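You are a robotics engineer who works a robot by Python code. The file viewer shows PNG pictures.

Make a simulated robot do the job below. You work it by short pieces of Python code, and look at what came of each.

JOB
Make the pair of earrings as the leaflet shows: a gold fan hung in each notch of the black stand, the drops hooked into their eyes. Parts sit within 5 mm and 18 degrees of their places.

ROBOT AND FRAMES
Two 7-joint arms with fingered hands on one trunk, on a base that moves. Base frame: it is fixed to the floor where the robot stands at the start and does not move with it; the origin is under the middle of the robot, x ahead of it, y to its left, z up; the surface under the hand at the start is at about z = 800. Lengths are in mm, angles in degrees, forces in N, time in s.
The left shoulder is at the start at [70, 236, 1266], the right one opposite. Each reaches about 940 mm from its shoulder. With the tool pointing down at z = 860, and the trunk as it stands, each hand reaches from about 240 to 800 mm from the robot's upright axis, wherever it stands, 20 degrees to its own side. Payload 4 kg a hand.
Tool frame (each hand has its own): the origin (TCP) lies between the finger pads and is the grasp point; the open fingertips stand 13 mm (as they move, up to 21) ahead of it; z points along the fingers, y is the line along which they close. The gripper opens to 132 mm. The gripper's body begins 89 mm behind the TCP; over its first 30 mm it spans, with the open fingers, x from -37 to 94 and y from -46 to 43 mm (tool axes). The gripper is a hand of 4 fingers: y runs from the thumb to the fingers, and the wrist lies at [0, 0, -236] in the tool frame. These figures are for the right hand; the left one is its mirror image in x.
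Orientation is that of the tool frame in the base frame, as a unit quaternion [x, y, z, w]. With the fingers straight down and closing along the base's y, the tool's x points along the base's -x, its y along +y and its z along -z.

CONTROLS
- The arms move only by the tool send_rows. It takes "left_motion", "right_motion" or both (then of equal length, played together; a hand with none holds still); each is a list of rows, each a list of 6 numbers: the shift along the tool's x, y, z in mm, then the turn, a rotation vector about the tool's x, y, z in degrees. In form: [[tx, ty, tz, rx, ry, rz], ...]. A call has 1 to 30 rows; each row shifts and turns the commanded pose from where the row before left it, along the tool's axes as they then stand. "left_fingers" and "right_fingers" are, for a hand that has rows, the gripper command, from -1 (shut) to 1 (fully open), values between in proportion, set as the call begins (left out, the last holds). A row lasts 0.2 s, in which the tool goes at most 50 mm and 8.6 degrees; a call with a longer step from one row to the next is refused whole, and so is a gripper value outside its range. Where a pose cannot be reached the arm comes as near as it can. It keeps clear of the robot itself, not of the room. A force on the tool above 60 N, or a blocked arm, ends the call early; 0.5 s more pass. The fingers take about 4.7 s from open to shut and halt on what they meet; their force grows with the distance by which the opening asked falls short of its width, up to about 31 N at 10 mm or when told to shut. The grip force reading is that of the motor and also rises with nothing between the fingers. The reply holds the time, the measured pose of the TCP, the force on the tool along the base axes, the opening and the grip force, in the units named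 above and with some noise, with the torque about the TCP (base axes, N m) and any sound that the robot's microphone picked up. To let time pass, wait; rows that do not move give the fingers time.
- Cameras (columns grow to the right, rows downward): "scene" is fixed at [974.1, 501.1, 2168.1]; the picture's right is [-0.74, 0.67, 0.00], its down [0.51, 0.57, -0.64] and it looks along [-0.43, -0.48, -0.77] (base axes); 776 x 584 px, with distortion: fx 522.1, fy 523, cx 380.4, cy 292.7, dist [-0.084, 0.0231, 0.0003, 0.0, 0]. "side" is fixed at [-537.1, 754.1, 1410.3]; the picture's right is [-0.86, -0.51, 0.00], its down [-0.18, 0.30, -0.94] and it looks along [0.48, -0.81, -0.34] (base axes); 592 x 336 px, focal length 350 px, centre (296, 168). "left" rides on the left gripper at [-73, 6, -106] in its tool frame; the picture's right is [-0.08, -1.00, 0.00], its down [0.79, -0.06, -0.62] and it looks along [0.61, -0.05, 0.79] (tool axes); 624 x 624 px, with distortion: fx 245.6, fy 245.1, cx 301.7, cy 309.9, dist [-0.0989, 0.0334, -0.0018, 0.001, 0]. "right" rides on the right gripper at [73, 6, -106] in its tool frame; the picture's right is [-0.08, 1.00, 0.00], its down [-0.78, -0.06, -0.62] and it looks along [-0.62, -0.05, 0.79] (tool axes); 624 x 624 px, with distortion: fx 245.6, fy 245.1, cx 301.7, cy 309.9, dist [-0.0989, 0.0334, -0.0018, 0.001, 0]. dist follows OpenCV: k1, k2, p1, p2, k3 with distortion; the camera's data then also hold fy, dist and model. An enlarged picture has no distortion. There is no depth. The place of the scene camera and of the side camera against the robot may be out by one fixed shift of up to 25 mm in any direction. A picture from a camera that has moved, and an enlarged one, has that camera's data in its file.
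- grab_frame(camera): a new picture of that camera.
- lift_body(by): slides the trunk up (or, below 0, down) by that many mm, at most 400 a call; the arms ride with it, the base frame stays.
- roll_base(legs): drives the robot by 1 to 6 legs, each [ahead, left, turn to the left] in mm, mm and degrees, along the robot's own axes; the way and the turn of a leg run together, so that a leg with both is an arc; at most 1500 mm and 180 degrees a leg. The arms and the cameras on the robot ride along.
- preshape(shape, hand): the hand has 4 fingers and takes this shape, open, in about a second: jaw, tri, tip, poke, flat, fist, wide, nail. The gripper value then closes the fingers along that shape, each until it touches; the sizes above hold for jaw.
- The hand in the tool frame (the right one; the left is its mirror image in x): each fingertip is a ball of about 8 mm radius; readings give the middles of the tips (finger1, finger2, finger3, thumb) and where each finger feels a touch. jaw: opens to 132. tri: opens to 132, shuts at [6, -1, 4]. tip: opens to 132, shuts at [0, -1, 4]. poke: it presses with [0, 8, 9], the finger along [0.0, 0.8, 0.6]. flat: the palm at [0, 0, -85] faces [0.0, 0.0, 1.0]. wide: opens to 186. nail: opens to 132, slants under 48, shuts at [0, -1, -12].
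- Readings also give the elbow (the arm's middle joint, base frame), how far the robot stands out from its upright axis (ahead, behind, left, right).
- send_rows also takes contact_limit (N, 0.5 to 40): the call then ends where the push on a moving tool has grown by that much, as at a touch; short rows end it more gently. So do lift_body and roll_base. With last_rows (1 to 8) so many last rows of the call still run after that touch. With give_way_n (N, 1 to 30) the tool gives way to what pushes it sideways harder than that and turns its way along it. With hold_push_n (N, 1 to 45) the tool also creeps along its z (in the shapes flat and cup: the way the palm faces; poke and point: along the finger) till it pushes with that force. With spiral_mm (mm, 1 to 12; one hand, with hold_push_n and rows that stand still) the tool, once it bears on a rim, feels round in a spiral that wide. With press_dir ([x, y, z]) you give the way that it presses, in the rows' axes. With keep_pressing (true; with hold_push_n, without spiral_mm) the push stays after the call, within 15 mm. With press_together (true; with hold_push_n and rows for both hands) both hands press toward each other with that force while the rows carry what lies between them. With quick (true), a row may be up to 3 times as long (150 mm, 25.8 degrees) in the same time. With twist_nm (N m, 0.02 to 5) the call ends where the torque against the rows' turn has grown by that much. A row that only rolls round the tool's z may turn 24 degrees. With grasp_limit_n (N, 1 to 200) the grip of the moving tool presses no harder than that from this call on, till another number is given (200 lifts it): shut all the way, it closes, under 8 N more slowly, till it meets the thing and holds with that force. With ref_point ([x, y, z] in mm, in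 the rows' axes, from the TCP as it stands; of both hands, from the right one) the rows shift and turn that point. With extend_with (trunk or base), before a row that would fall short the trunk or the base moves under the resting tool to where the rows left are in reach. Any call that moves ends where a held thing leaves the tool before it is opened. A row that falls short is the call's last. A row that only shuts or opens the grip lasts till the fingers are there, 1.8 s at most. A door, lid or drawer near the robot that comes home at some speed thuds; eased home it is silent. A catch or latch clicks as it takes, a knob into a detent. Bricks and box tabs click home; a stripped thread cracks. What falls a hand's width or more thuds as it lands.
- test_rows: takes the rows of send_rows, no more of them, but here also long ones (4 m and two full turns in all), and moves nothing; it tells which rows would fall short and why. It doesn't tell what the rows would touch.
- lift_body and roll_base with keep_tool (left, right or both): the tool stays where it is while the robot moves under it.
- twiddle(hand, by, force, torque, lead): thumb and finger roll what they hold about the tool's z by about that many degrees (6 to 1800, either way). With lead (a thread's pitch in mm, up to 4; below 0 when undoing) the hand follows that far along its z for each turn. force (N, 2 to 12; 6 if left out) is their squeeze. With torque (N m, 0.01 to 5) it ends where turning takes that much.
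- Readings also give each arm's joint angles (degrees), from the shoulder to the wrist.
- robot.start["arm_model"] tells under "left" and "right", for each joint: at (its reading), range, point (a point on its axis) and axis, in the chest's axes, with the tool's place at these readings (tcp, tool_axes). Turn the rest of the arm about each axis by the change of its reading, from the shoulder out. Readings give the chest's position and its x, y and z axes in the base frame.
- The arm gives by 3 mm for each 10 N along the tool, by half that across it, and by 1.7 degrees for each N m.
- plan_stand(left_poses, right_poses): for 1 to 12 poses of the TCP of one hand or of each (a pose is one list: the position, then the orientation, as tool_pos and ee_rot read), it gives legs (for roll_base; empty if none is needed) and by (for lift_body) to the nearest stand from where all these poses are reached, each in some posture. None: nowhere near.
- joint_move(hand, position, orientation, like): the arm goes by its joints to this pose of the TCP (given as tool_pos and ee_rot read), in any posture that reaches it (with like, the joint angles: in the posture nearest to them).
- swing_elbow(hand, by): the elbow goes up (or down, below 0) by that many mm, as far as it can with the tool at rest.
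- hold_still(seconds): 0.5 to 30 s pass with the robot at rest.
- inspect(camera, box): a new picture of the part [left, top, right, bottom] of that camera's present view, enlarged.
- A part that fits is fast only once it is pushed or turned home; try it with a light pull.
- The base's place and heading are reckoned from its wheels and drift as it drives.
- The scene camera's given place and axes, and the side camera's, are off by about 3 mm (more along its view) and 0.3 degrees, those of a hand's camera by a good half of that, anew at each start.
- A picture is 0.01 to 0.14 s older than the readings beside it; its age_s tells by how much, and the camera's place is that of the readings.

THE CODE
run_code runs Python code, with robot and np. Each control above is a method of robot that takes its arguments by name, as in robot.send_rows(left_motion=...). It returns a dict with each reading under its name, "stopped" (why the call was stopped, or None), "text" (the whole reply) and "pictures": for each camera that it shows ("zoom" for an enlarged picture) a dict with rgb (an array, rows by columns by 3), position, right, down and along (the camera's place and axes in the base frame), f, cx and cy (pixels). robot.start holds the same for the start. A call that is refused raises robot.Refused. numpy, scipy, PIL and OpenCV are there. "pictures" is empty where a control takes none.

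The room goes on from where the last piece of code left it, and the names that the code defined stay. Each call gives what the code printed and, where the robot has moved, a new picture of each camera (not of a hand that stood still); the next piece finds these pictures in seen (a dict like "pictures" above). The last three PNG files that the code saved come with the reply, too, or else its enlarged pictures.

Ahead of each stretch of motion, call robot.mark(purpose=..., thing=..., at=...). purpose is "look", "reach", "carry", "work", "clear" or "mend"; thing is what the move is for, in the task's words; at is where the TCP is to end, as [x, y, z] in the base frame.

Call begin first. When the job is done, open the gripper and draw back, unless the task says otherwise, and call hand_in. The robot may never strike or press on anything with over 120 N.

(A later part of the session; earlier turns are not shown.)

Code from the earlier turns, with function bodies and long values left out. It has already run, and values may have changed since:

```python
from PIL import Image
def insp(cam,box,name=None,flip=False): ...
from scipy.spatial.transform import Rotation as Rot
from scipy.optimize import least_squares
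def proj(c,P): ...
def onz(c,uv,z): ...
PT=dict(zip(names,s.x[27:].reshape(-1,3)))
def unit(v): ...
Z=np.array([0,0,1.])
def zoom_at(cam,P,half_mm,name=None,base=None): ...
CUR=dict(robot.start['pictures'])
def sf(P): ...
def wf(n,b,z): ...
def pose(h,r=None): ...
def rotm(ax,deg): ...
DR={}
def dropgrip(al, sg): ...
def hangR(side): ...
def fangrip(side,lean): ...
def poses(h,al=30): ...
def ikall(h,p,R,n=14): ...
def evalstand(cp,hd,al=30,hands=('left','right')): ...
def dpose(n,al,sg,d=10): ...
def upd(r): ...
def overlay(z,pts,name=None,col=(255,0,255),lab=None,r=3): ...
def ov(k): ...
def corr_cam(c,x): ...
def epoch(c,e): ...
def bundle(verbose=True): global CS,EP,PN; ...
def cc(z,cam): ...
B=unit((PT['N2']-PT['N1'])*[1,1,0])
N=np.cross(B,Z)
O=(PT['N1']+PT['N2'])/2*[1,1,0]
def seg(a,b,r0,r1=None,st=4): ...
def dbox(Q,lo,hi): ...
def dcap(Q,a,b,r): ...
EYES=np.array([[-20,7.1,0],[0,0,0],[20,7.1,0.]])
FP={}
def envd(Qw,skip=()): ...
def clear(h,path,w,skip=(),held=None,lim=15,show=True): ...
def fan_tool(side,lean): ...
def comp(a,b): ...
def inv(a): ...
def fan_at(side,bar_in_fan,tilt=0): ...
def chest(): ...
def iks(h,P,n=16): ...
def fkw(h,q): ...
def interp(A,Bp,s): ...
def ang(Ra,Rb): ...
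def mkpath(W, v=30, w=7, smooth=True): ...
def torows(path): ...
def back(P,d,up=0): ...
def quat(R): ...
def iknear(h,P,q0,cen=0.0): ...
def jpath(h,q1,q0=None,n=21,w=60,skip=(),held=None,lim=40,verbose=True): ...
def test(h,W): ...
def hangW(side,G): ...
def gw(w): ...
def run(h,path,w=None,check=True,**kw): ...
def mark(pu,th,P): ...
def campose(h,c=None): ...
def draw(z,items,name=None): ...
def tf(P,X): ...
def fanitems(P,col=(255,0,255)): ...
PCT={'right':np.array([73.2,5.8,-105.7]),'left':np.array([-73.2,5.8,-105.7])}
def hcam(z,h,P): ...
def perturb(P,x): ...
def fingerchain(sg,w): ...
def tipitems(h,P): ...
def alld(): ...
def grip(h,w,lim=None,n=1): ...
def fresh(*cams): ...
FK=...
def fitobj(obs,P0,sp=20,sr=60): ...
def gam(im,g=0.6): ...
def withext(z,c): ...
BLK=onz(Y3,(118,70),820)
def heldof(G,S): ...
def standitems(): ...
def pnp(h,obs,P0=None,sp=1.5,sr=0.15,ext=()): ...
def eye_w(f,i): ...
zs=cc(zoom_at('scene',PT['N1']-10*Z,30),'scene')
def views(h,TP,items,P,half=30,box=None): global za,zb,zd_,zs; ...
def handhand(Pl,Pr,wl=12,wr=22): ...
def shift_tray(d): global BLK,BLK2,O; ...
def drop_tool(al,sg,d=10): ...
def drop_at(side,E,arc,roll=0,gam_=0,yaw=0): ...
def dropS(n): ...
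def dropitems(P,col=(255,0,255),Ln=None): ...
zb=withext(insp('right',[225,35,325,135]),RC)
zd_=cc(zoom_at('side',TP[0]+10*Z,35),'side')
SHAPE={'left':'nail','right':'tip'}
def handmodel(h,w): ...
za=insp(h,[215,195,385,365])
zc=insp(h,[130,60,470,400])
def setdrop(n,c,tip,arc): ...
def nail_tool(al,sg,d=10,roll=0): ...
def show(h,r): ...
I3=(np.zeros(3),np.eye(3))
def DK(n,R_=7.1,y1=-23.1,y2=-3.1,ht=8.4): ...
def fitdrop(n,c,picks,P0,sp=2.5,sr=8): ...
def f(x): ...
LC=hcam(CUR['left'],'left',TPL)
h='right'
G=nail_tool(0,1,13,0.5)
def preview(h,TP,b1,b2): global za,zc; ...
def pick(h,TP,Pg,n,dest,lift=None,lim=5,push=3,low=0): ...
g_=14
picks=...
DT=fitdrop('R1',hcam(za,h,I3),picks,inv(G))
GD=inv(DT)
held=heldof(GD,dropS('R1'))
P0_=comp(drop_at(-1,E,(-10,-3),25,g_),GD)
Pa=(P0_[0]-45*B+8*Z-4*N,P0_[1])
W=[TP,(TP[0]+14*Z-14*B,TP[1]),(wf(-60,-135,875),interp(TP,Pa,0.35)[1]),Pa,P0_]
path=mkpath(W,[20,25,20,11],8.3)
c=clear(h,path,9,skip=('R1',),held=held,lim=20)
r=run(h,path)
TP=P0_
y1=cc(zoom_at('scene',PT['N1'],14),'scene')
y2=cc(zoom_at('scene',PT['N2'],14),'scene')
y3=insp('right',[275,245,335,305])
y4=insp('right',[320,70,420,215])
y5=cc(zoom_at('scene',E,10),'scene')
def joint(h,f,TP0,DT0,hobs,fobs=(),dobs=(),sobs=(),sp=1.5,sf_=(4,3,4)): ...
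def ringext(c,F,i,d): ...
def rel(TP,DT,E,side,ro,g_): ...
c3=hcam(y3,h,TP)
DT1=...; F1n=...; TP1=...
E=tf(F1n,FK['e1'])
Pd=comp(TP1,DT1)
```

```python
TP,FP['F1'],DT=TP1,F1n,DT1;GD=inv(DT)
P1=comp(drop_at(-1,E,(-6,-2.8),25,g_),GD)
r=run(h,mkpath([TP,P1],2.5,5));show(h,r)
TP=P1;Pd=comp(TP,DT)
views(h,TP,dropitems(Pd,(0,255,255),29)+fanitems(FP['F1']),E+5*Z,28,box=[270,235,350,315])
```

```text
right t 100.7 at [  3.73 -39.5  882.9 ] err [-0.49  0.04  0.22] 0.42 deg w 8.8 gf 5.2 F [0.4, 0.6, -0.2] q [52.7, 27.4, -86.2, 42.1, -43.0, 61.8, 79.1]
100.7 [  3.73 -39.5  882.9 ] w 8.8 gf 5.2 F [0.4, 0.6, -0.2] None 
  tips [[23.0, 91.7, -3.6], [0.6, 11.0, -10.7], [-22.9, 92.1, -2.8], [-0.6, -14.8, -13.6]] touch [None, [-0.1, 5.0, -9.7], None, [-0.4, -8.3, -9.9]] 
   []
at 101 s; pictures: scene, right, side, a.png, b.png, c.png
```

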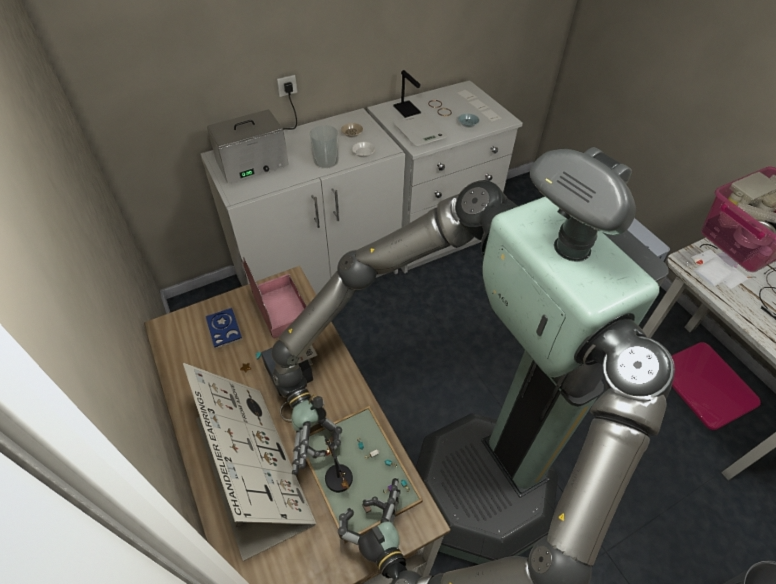

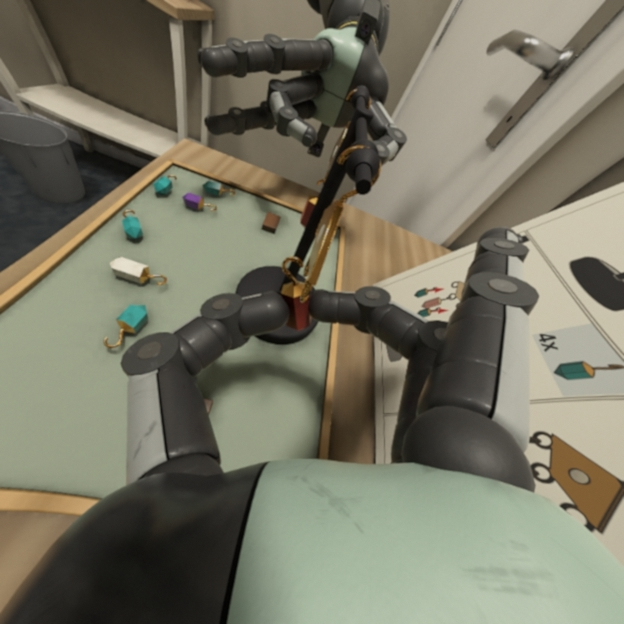

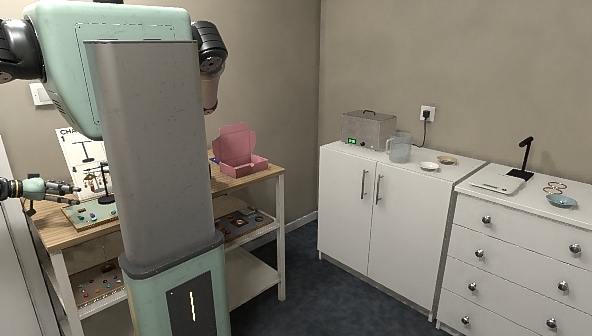

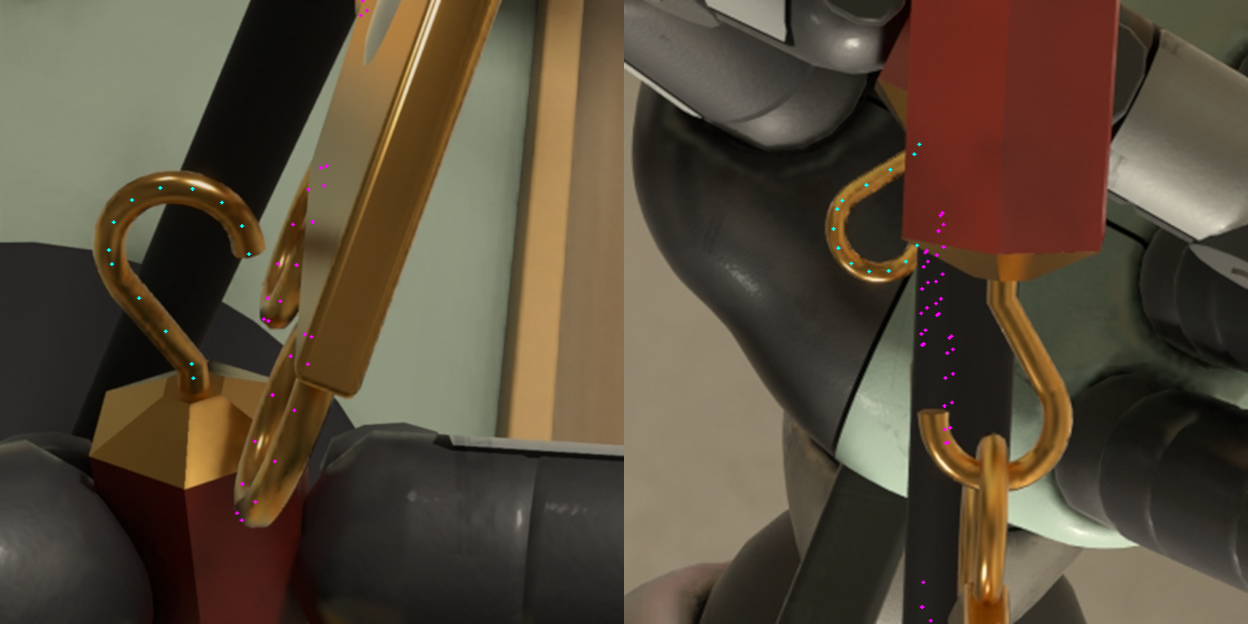

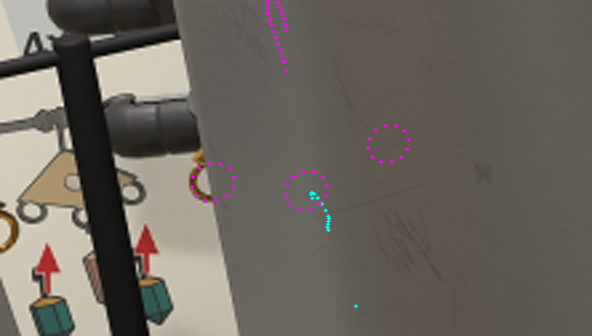

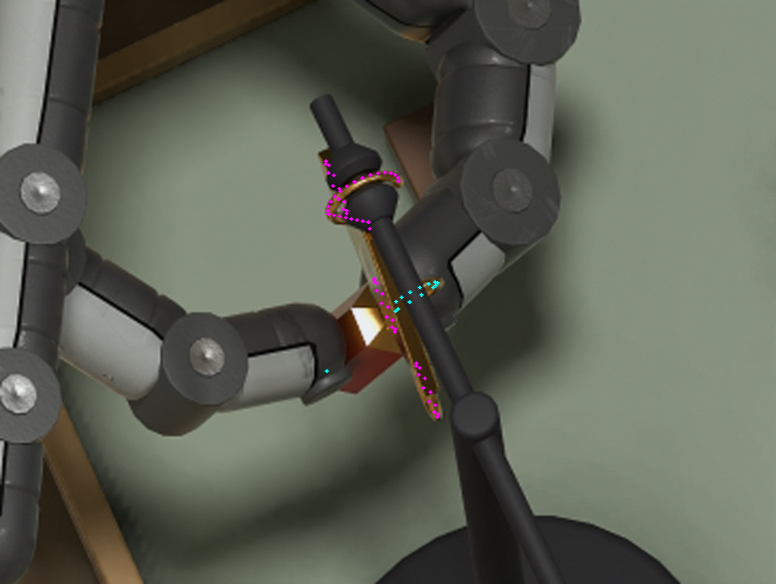

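```python
TP=(TP[0]-0.5*N,TP[1])
HWd=[comp(drop_at(-1,E,a,ro,g_),GD) for a,ro in(((-2,-3),25),((0,-3.7),10),((0,-5),0))]
r=run(h,mkpath([TP]+HWd,2.2,5.5));show(h,r)
TP=HWd[-1];Pd=comp(TP,DT)
views(h,TP,dropitems(Pd,(0,255,255),29)+fanitems(FP['F1']),E+5*Z,28,box=[255,235,335,315])
```

```text
right t 102.9 at [  0.75 -41.13 878.6 ] err [-0.35 -0.43  0.54] 0.52 deg w 8.8 gf 4.5 F [0.5, 0.0, -0.9] q [52.9, 22.8, -86.8, 32.9, -49.6, 67.4, 96.3]
102.9 [  0.75 -41.13 878.6 ] w 8.8 gf 4.5 F [0.5, 0.0, -0.9] None 
  tips [[23.0, 91.7, -3.6], [0.6, 11.0, -10.7], [-22.9, 92.1, -2.8], [-0.6, -14.8, -13.6]] touch [None, [0.4, 5.0, -9.3], None, [-0.3, -9.0, -9.8]] 
   []
at 103 s; pictures: scene, right, side, a.png, b.png, c.png
```

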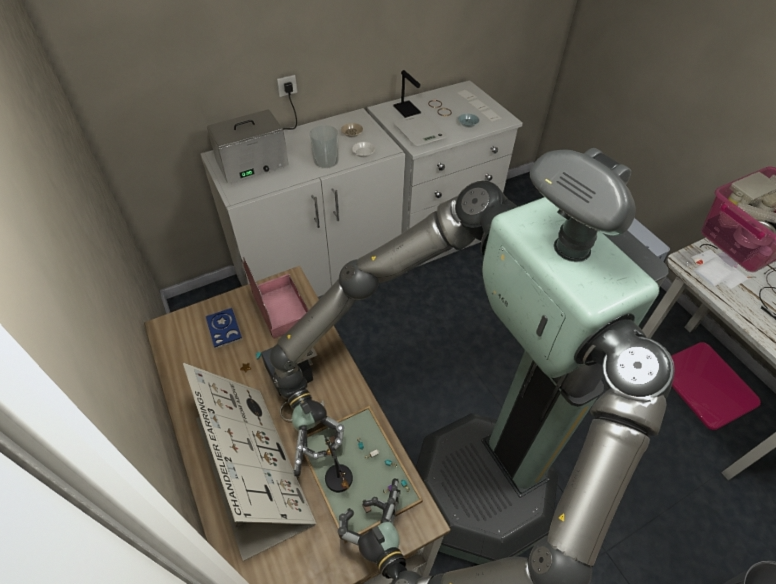

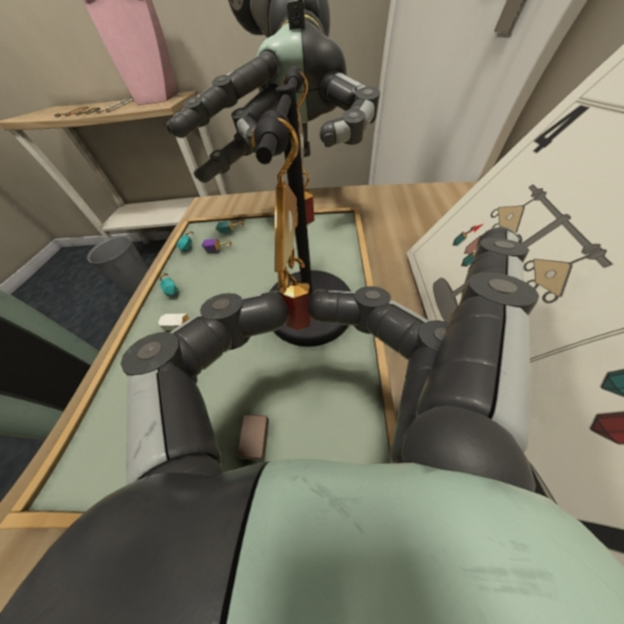

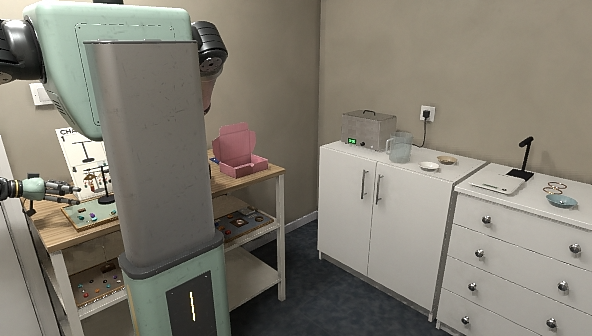

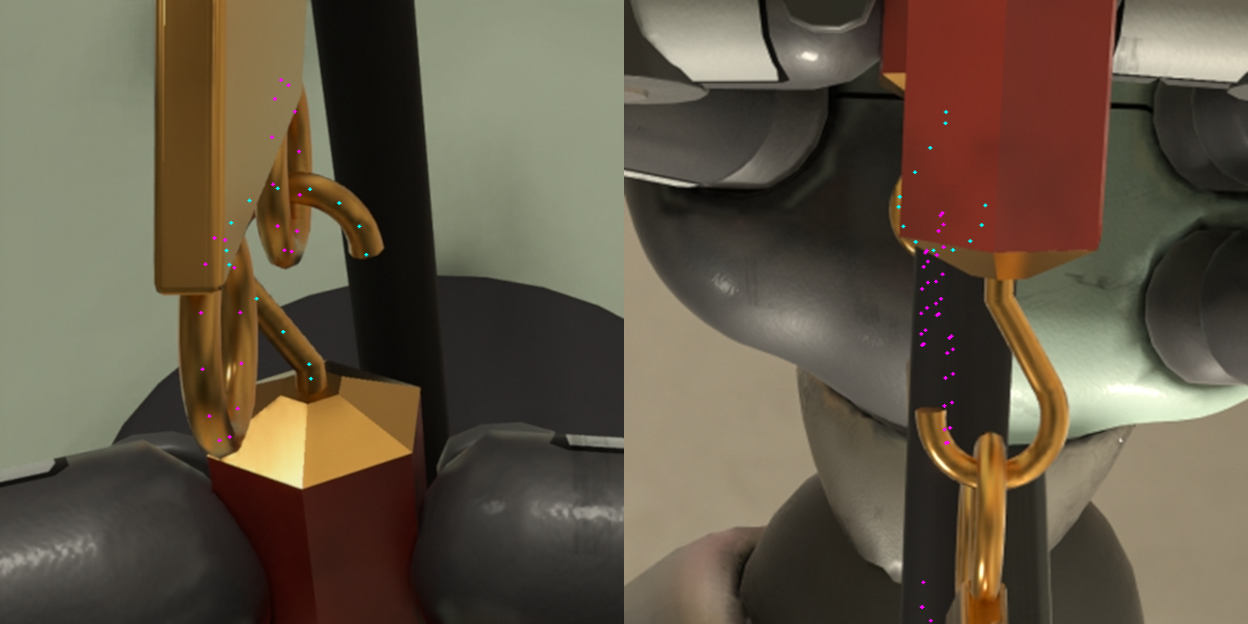

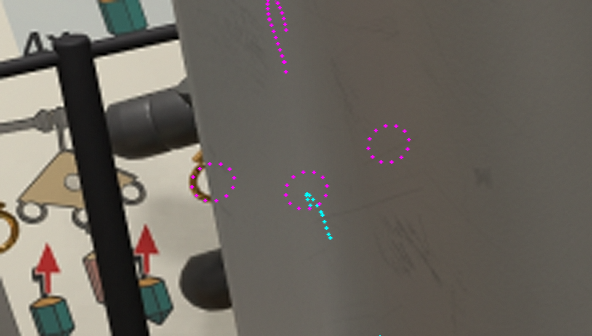

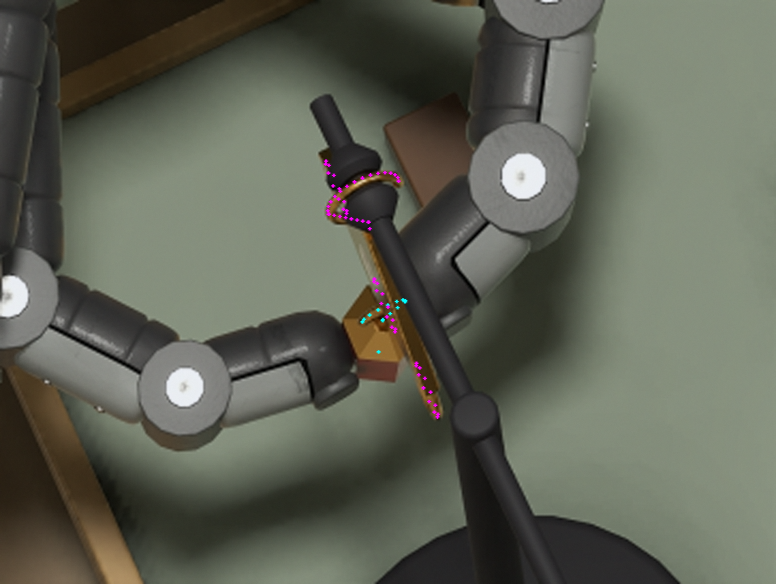

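```python
P5=(TP[0]-1.8*Z+0.3*B,TP[1]);P6=(P5[0]-55*B+25*Z,P5[1])
del DR['R1']
clear(h,mkpath([P5,P6],6),24,lim=15)
r=run(h,[TP,P5])
mark('clear','red drop',P6)
r=run(h,[P5]*5+mkpath([P5,P6],15),24);show(h,r)
TP=P6;TPR=P6
DR['R1']=drop_at(-1,eye_w('F1',1),(0,-7))
views(h,TP,fanitems(FP['F1'])+dropitems(DR['R1'],(0,255,255),29),E-5*Z,35,box=[225,135,365,275])
G=nail_tool(0,1,9.3,1.2);Pg=comp(DR['T1'],G);Pp=(Pg[0]+22*Z,Pg[1]);Pq=(Pg[0]+70*Z,Pg[1])
clear(h,[Pg],22,lim=20)
print(ang(TP[1],Pg[1]),Rot.from_matrix(Pg[1]@TP[1].T).as_rotvec()@np.array([N,B,Z]).T)
print(test(h,[TP,(wf(-80,-110,930),interp(TP,Pq,0.5)[1]),Pq,Pp,Pg]))
for mg,q,el in iks(h,Pg,16)[:4]: print('   ',round(mg),q.round(0),sf(fkw(h,q)[2][3]).round(0))
```

```text
clear: spare-leaflet 7.7@0
right t 103.2 at [  0.62 -40.23 877.  ] err [-0.48  0.16  0.74] 0.42 deg w 8.8 gf 5.0 F [0.1, 0.1, 0.9] q [52.9, 22.6, -87.2, 32.5, -49.3, 67.7, 96.4]
right t 107.0 at [  2.83 -96.18 902.7 ] err [ 1.73 -0.79  1.44] 0.61 deg w 23.8 gf 0.0 F [-0.5, 0.1, 0.2] q [55.7, 28.9, -89.7, 36.0, -52.3, 71.4, 94.7]
107.0 [  2.83 -96.18 902.7 ] w 23.8 gf 0.0 F [-0.5, 0.1, 0.2] None 
  tips [[22.8, 101.7, -12.3], [-0.1, 19.9, -10.7], [-23.3, 101.9, -11.4], [0.8, -22.7, -11.9]] touch None 
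   []
  clear: nail-floor -0.0@0, thumb-floor 1.0@0, finger-floor 1.3@0, thumb-T1 4.0@0, finger-T1 4.0@0, nail-T1 7.6@0, nail-table 10.3@0, thumb-table 11.3@0, finger-table 11.6@0, spare-table 14.0@0, finger-W 15.3@0, spare-rim 16.1@0, spare-floor 19.4@0
169.40569610726635 [-0.02 -1.82  2.33]
every row is in reach
    26 [  75.   19. -117.   86.  -58.  -11.  -14.] [-160. -278. 1276.]
    26 [  77.   17. -121.   87.  -55.   -9.  -11.] [-154. -271. 1288.]
    25 [  74.   19. -116.   86.  -59.  -12.  -14.] [-161. -280. 1273.]
    25 [  73.   19. -114.   86.  -59.  -12.  -15.] [-162. -281. 1270.]
at 107 s; pictures: scene, right, side, a.png, b.png, c.png
```

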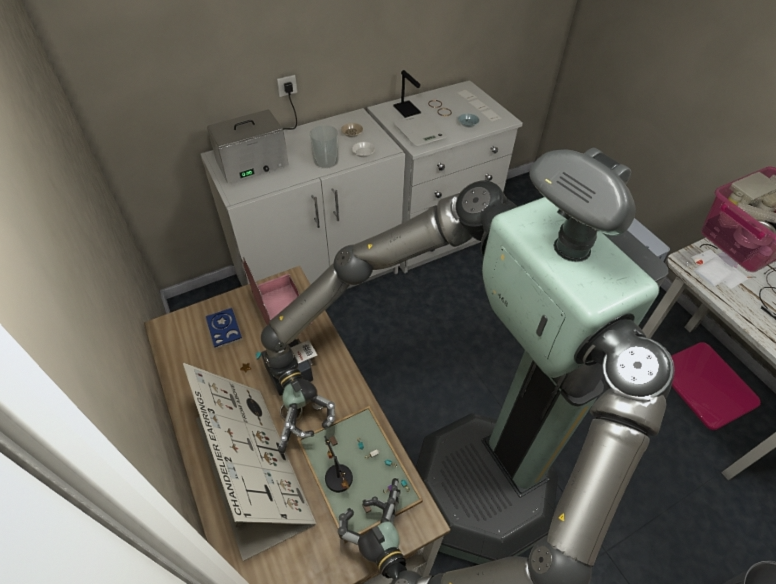

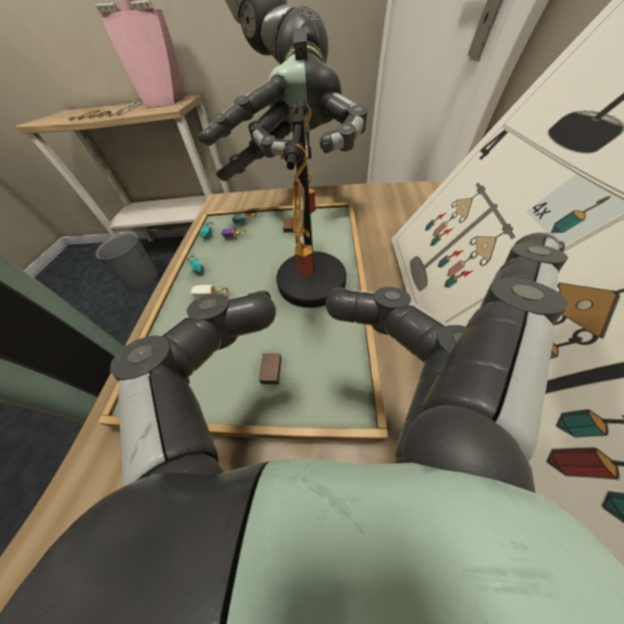

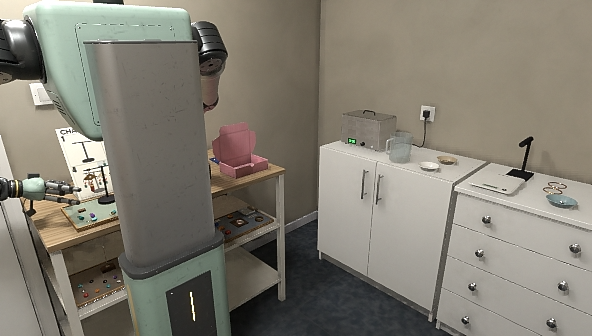

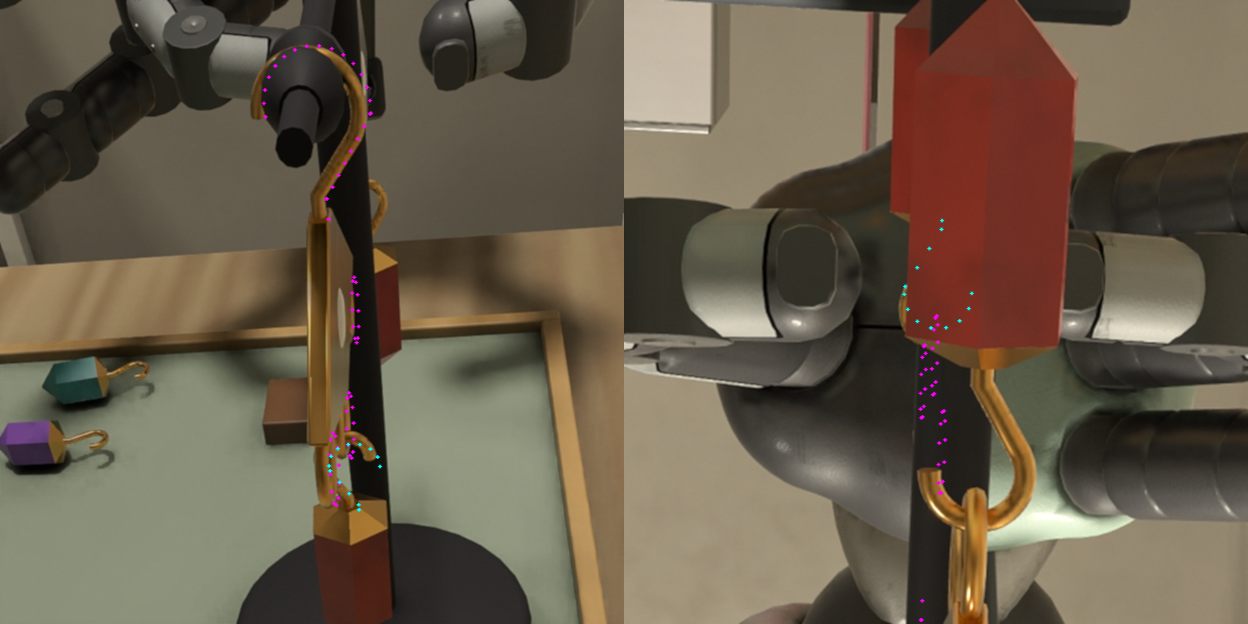

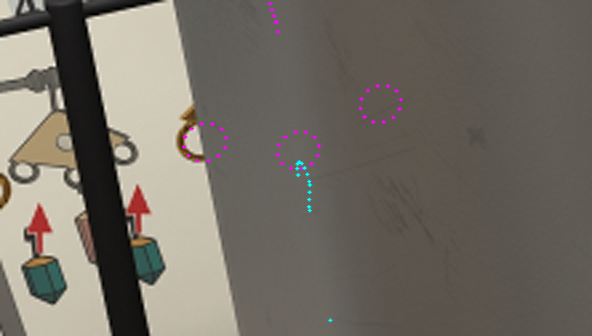

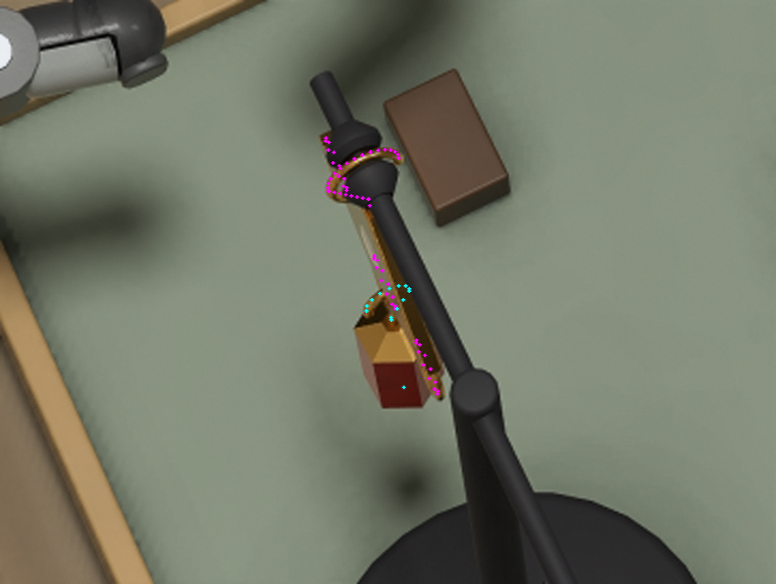

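```python
def swtw(Ra,Rb,s,st=None,long=False):
    st=s if st is None else st
    ax=np.cross(Ra[:,2],Rb[:,2]);a=np.degrees(np.arctan2(np.linalg.norm(ax),Ra[:,2]@Rb[:,2]))
    if a<1e-3: ax=Z;a=0
    M=(rotm(ax,a)@Ra).T@Rb;tw=np.degrees(np.arctan2(M[1,0],M[0,0]))
    if long: tw-=360*np.sign(tw)
    return rotm(ax,a*s)@Ra@rotm([0,0,1],tw*st)
def bez(Ps,s):
    Ps=[np.array(p,float) for p in Ps]
    while len(Ps)>1: Ps=[a+(b-a)*s for a,b in zip(Ps[:-1],Ps[1:])]
    return Ps[0]
def curve(A,Bp,ctrl,n=10,fs=lambda s:s,ft=lambda s:s,long=False):
    return [(bez([A[0]]+ctrl+[Bp[0]],s),swtw(A[1],Bp[1],fs(s),ft(s),long)) for s in np.linspace(0,1,n+1)]
TP=(TP[0]+1.0*N,TP[1])
W=curve(TP,(Pg[0]+45*Z,Pg[1]),[wf(-70,-160,930),wf(-130,-110,930)])+[Pp]
print(test(h,W+[Pg]));clear(h,mkpath(W,8,3),24,lim=30)
def inner_path(side,f,i,GD,g0=18,g1=3,ro=20):
    E=eye_w(f,i);o=side*B;e0=-side*N
    A=lambda de0,do,dz,ro_,g:comp(drop_at(side,E+de0*e0+do*o+dz*Z,(0,0),ro_,g),GD)
    return [A(-19,60,-32,0,g0+6),A(-19,40,-47,0,g0),A(-19,-10,-47,0,g0),A(-16,-7,-27,5,g0-6),comp(drop_at(side,E,(-10,-3),ro,g1),GD)]
def thread_path(side,E,GD,g,ro): return [comp(drop_at(side,E,a,r_,g),GD) for a,r_ in(((-6,-2.8),ro),((-2,-3),ro),((0,-3.7),ro*.4),((0,-5),0))]
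GDn=(G[0],G[1]);held=heldof(GDn,dropS('T1'))
IP=inner_path(-1,'F1',0,GDn);print(sf(eye_w('F1',0)))
W2=curve(Pp,IP[0],[wf(-120,-80,930),wf(-100,-170,930)],ft=lambda s:min(1,s*1.1))
clear(h,mkpath(W2,8,3),9,skip=('T1',),held=held,lim=20)
W3=IP+thread_path(-1,eye_w('F1',0),GDn,3,20)
for i in range(len(W3)-1): clear(h,mkpath(W3[i:i+2],3,3),9,skip=('T1',),held=held,lim=14)
print(test(h,W+[Pg]+W2+W3[1:-3]+W3[-1:]))
```

```text
every row is in reach
  clear: nail-T1 13.5@65, thumb-T1 16.2@65, finger-T1 16.3@65, spare-leaflet 19.1@0, thumb-R1 19.8@64, nail-floor 22.0@65, thumb-floor 22.9@65, thumb-F1 23.2@61, finger-floor 23.3@65, spare-bar 24.0@23, nail-W 24.5@65, finger-W 24.8@65
[  0.28 -24.   913.88]
  clear: spare-rim 5.0@0, spare-floor 9.7@0, spare-bar 12.3@51, spare-F1 12.6@53
  clear: spare-rim 1.8@10, spare-floor 6.0@10, palm-box 8.1@10
  clear: spare-rim 1.8@15, finger-R1 2.4@11, block-blocks 4.7@18, spare-floor 6.0@15, held-R1 7.0@7, block-rim 7.2@8, palm-box 8.1@0, finger-post 10.2@18, block-floor 11.9@8, nail-post 12.0@18, held-sbase 12.1@15, nail-R1 12.2@7
  clear: spare-rim 1.8@0, block-blocks 4.7@0, finger-R1 4.7@7, spare-floor 6.0@0, finger-post 10.1@3, nail-post 10.8@9, block-floor 11.9@0, held-sbase 12.1@0, held-R1 12.5@9, block-rim 13.4@0, held-post 13.9@9
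  clear: finger-R1 4.3@5, finger-F1 4.6@11, held-F1 4.9@10, held-R1 5.6@10, thumb-R1 7.3@11, nail-F1 7.9@11, finger-post 10.4@0, nail-post 10.8@0, block-blocks 13.0@0, held-post 13.5@5
  clear: held-F1 1.8@2, finger-F1 4.6@0, thumb-R1 4.8@2, held-R1 5.7@1, finger-R1 6.3@0, nail-F1 7.9@0, thumb-F1 12.2@2, held-post 14.0@2
  clear: held-F1 1.0@1, thumb-R1 2.8@2, held-R1 5.8@0, finger-F1 7.2@0, finger-R1 8.4@0, nail-F1 9.2@0, thumb-F1 10.4@2, held-post 14.0@0
  clear: held-F1 1.6@0, thumb-R1 2.8@0, held-R1 5.4@5, finger-R1 9.9@5, thumb-F1 10.4@0, finger-F1 10.4@0, nail-F1 11.9@0
  clear: held-F1 1.7@0, thumb-R1 4.2@0, held-R1 4.7@4, finger-R1 7.1@4, thumb-F1 10.8@0, finger-F1 12.3@0, nail-F1 13.1@0
every row is in reach
at 107 s; pictures: scene, side
```

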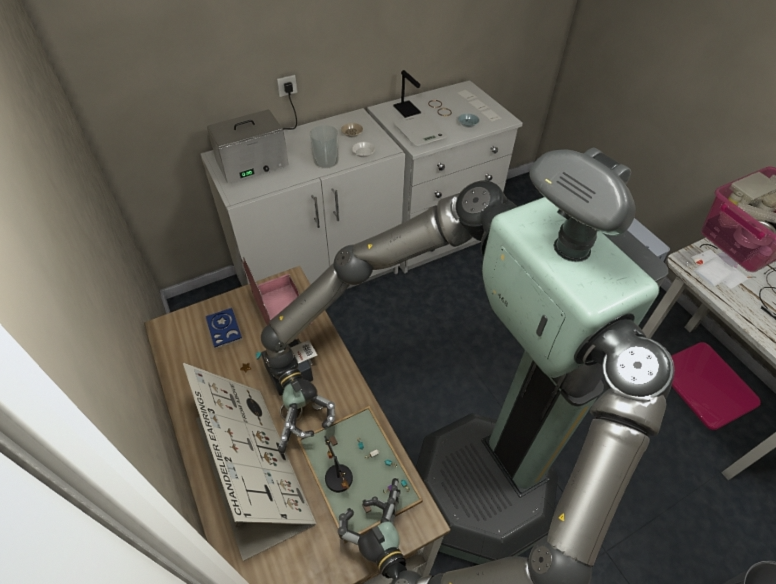

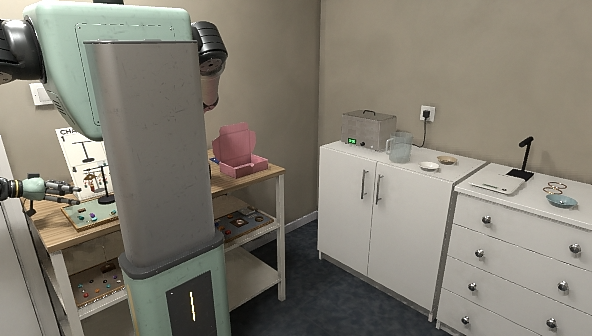

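```python
_hm3=handmodel
def handmodel(h,w):
    P=_hm3(h,w)
    if SHAPE[h]=='nail' and w<12: P['spare']=np.vstack([np.vstack([seg([x,91,-3],[x,63,-56],8.2,10),seg([x,63,-56],[x,28,-90],10)]) for x in(23,-23)])
    return P
mark('reach','teal drop',Pg)
path=mkpath(W,[30]*10+[12],8.3);print(len(path))
r=run(h,path);show(h,r)
TP=Pp
preview(h,TP,[225,215,375,365],[120,60,480,420])
```

```text
26
right t 112.8 at [-92.07 -52.54 833.4 ] err [-0.85 -0.18  1.8 ] 0.33 deg w 23.8 gf 0.0 F [-0.6, -0.1, 0.4] q [73.7, 21.5, -110.4, 89.8, -63.6, -14.3, -13.3]
112.8 [-92.07 -52.54 833.4 ] w 23.8 gf 0.0 F [-0.6, -0.1, 0.4] None 
  tips [[22.8, 101.7, -12.3], [-0.1, 19.9, -10.7], [-23.3, 101.9, -11.4], [0.8, -22.7, -11.9]] touch None 
   []
at 113 s; pictures: scene, right, side, a.png
```

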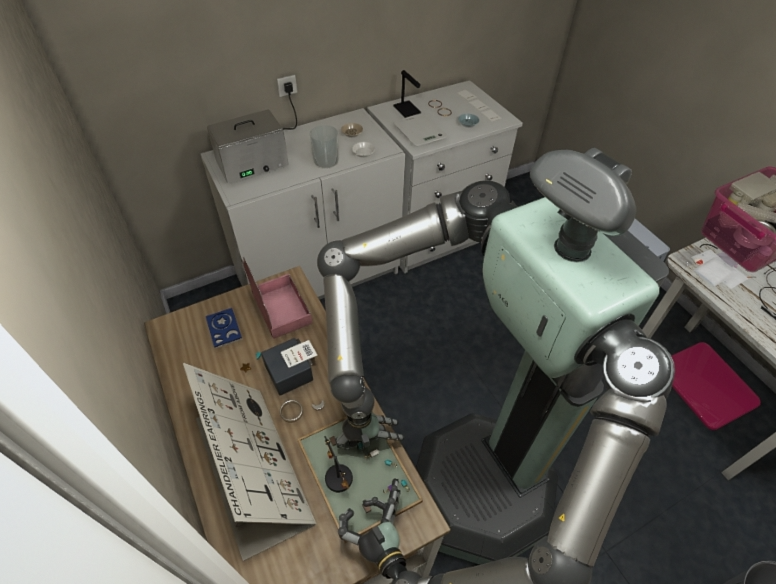

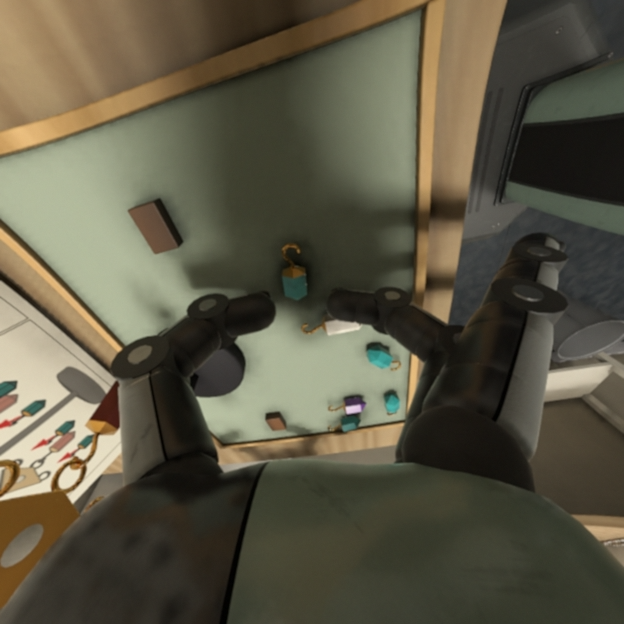

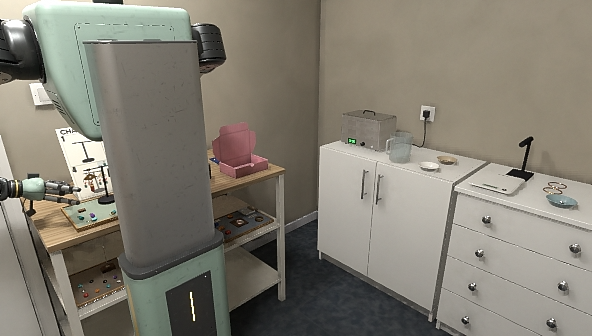

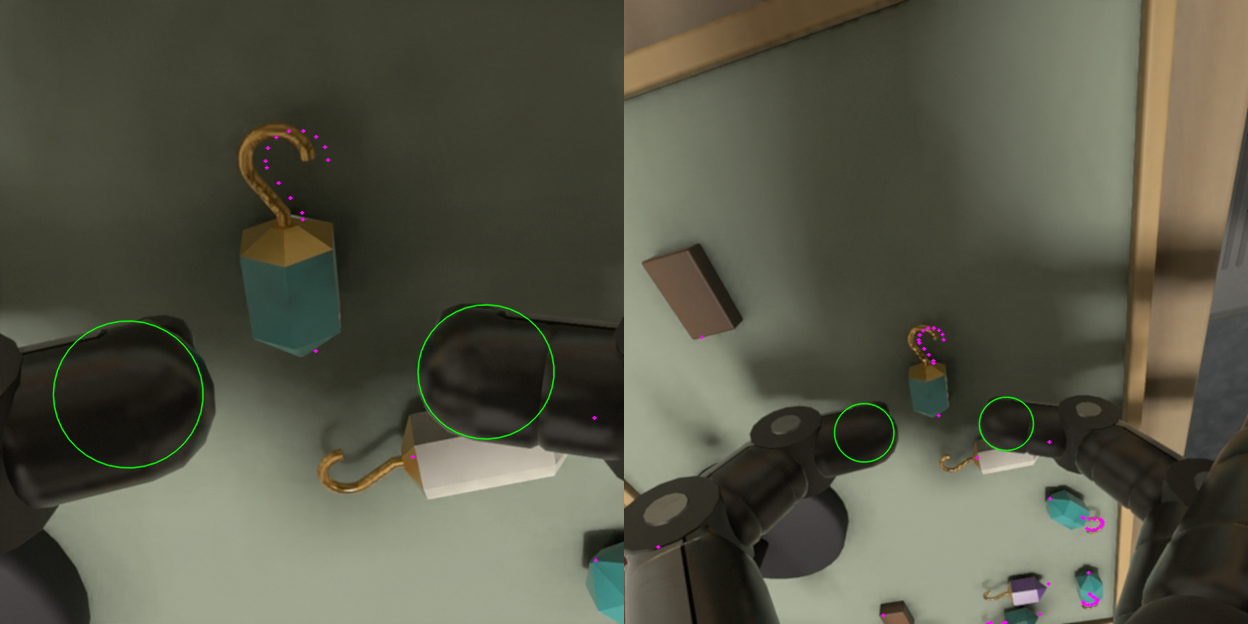

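```python
def pick(h,TP,Pg,n,dest,lift=None,lim=5,push=4,low=1.2):
    r=run(h,mkpath([TP,(Pg[0]+11*Z,Pg[1]),(Pg[0]+4*Z,Pg[1]),(Pg[0]-low*Z,Pg[1])],[10,6,3],3))
    print(r.get(h+'_touch'))
    if r['stopped'] or np.linalg.norm(r[h+'_ft_force'])>9: return None
    r=upd(robot.send_rows(**{h+'_motion':[[0]*6]*4},hold_push_n=push));show(h,r)
    r=upd(robot.send_rows(**{h+'_motion':[[0]*6]*2,h+'_fingers':-1},grasp_limit_n=lim));show(h,r)
    if r[h+'_grip_width']>12 or r[h+'_grip_width']<4: return None
    mark('carry',n,dest)
    lift=22*Z if lift is None else lift;P2=(Pg[0]+lift,Pg[1])
    r=run(h,[(Pg[0]-2*Z,Pg[1]),(Pg[0]+6*Z,Pg[1]),(Pg[0]+(6*Z+lift)/2,Pg[1]),P2]);show(h,r)
    return P2
TP=pnp(h,[(za,PT['Wr'],(404,461)),(zc,BLK,(69,338)),(zc,PT['Pt'],(423,585))],(TP[0],pose(h)[1]))
setdrop('T1',hcam(za,h,TP),(304,354),(277,158))
Pg=comp(DR['T1'],G)
TP=pick(h,TP,Pg,'teal drop',IP[-1]) or Pg
Pd=comp(TP,inv(G))
views(h,TP,dropitems(Pd,Ln=21.5)+tipitems(h,TP),TP[0]+8*Z,22,box=[245,240,355,350])
```

```text
pnp right dNBZ [-1.5   0.85 -1.51] [ 0.07  0.02 -0.06] res [-0.1 -0.1  0.7 -0.4 -0.3  0.8] sd [0.32 0.44 0.58]
T1 moved [ 0.53 -0.23  0.  ] turn 1.3 len 9.039098141777345
right t 114.1 at [-90.17 -51.92 811.7 ] err [0.73 0.66 3.3 ] 0.62 deg w 23.8 gf 0.0 F [-0.8, -0.4, 0.1] q [71.8, 20.2, -111.3, 85.6, -61.4, -13.6, -17.1]
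None
115.1 [-88.67 -52.86 809.9 ] w 24.2 gf 0.1 F [1.3, -1.7, 4.7] [0.35, -0.43, 1.98] 
  tips [[22.8, 101.7, -12.3], [-0.1, 19.9, -10.7], [-23.3, 101.9, -11.4], [0.5, -20.4, -12.3]] touch [None, None, None, [-0.2, -20.8, -3.2]] 
   []
116.7 [-90.07 -51.89 808.6 ] w 9.8 gf 5.2 F [1.5, -0.3, 2.9] [1.02, -0.86, 3.74] 
  tips [[23.2, 94.7, -5.0], [-0.3, 10.3, -11.2], [-22.4, 94.3, -4.0], [-0.1, -16.6, -13.1]] touch [None, [1.1, 3.6, -9.5], None, [-0.2, -11.8, -8.3]] 
   []
right t 117.8 at [-90.35 -52.38 831.9 ] err [0.55 0.2  0.3 ] 0.56 deg w 6.2 gf 4.9 F [0.5, 0.0, -0.1] q [73.6, 21.5, -110.1, 88.9, -63.7, -13.5, -15.1]
117.8 [-90.35 -52.38 831.9 ] w 6.2 gf 4.9 F [0.5, 0.0, -0.1] None 
  tips [[23.2, 86.8, 0.2], [0.2, 8.7, -11.2], [-22.9, 85.9, -0.4], [0.4, -15.2, -12.7]] touch [None, [-0.1, 4.9, -6.2], None, [-0.8, -7.9, -5.2]] 
   []
at 118 s; pictures: scene, right, side, a.png, b.png, c.png
```

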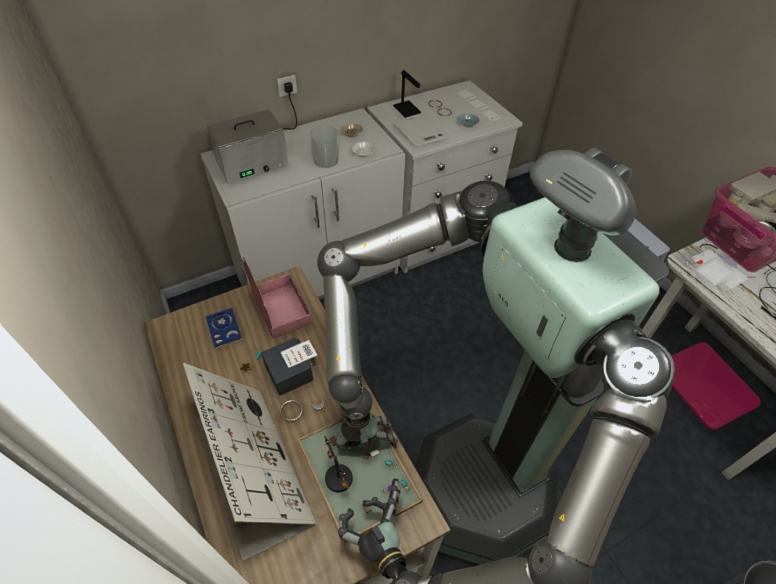

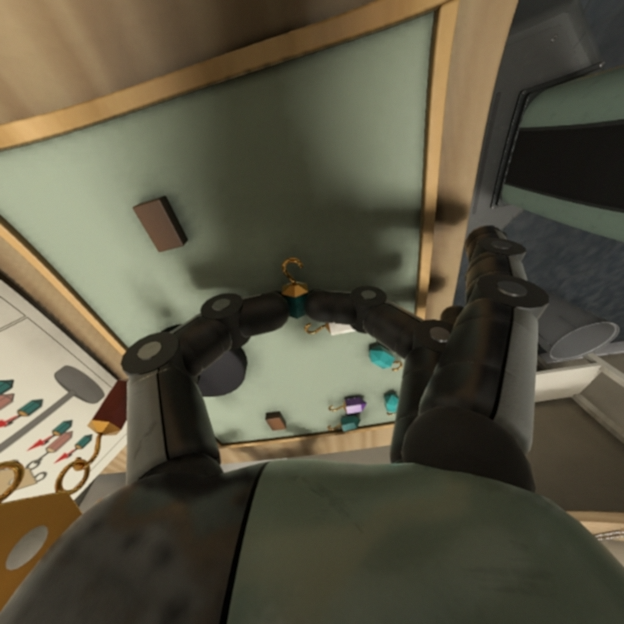

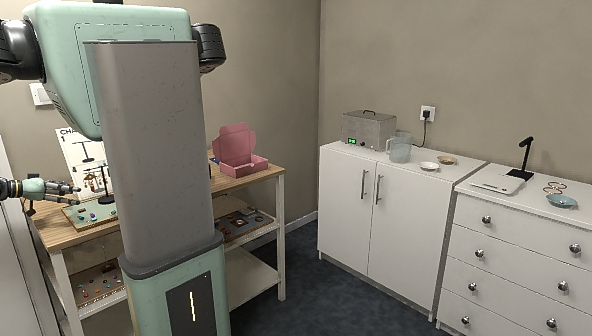

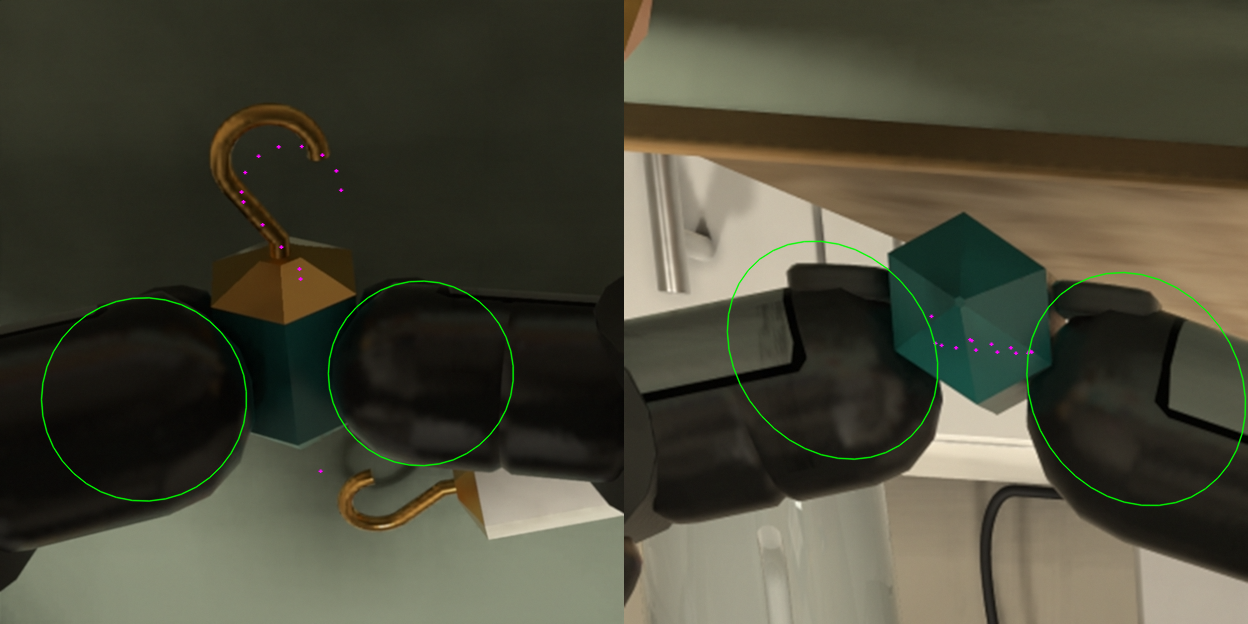

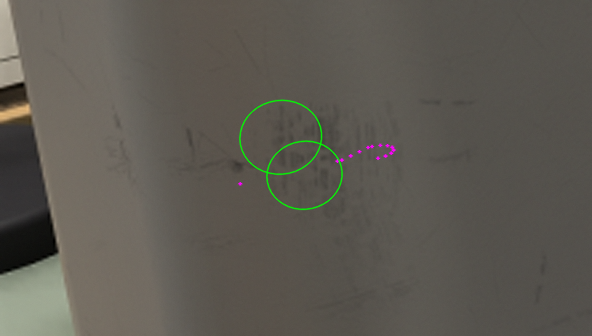

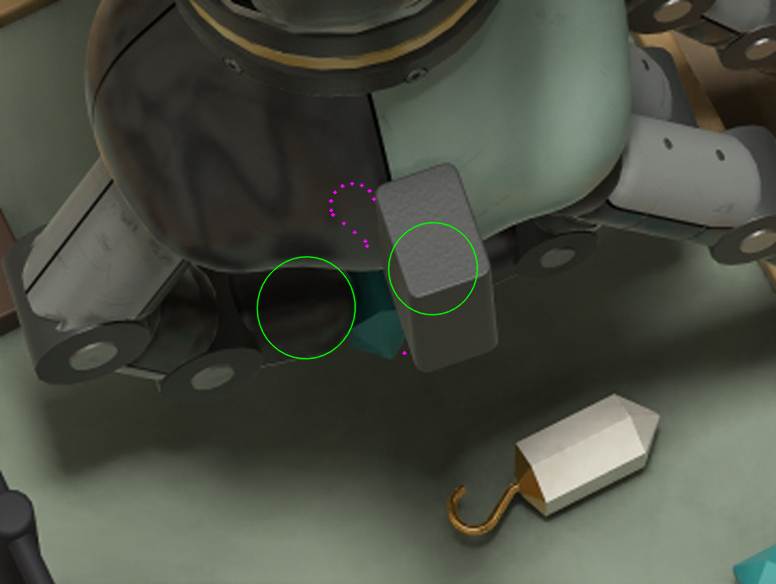

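```python
import inspect as _i
print(TP, sf(TP[0]) if isinstance(TP,(tuple,list)) else None)
```

```text
(array([612.62,  36.05, 831.6 ]), array([[-0.39, -0.92, -0.02],
       [-0.92,  0.39,  0.01],
       [ 0.  ,  0.02, -1.  ]])) [-90.9  -52.58 831.6 ]
at 118 s; pictures: none, as the robot has not moved
```

```python
fresh('right','left','scene','side')
za=insp('right',[245,240,355,350],'a.png')
zb=withext(zoom_at('left',tf(TP,[0,0,-10]),25,'b.png',base=withext(CUR['left'],LC)),LC)
zs=zoom_at('scene',tf(TP,[0,0,-10]),200,'c.png')
```

```text
at 118 s; pictures: a.png, b.png, c.png
```

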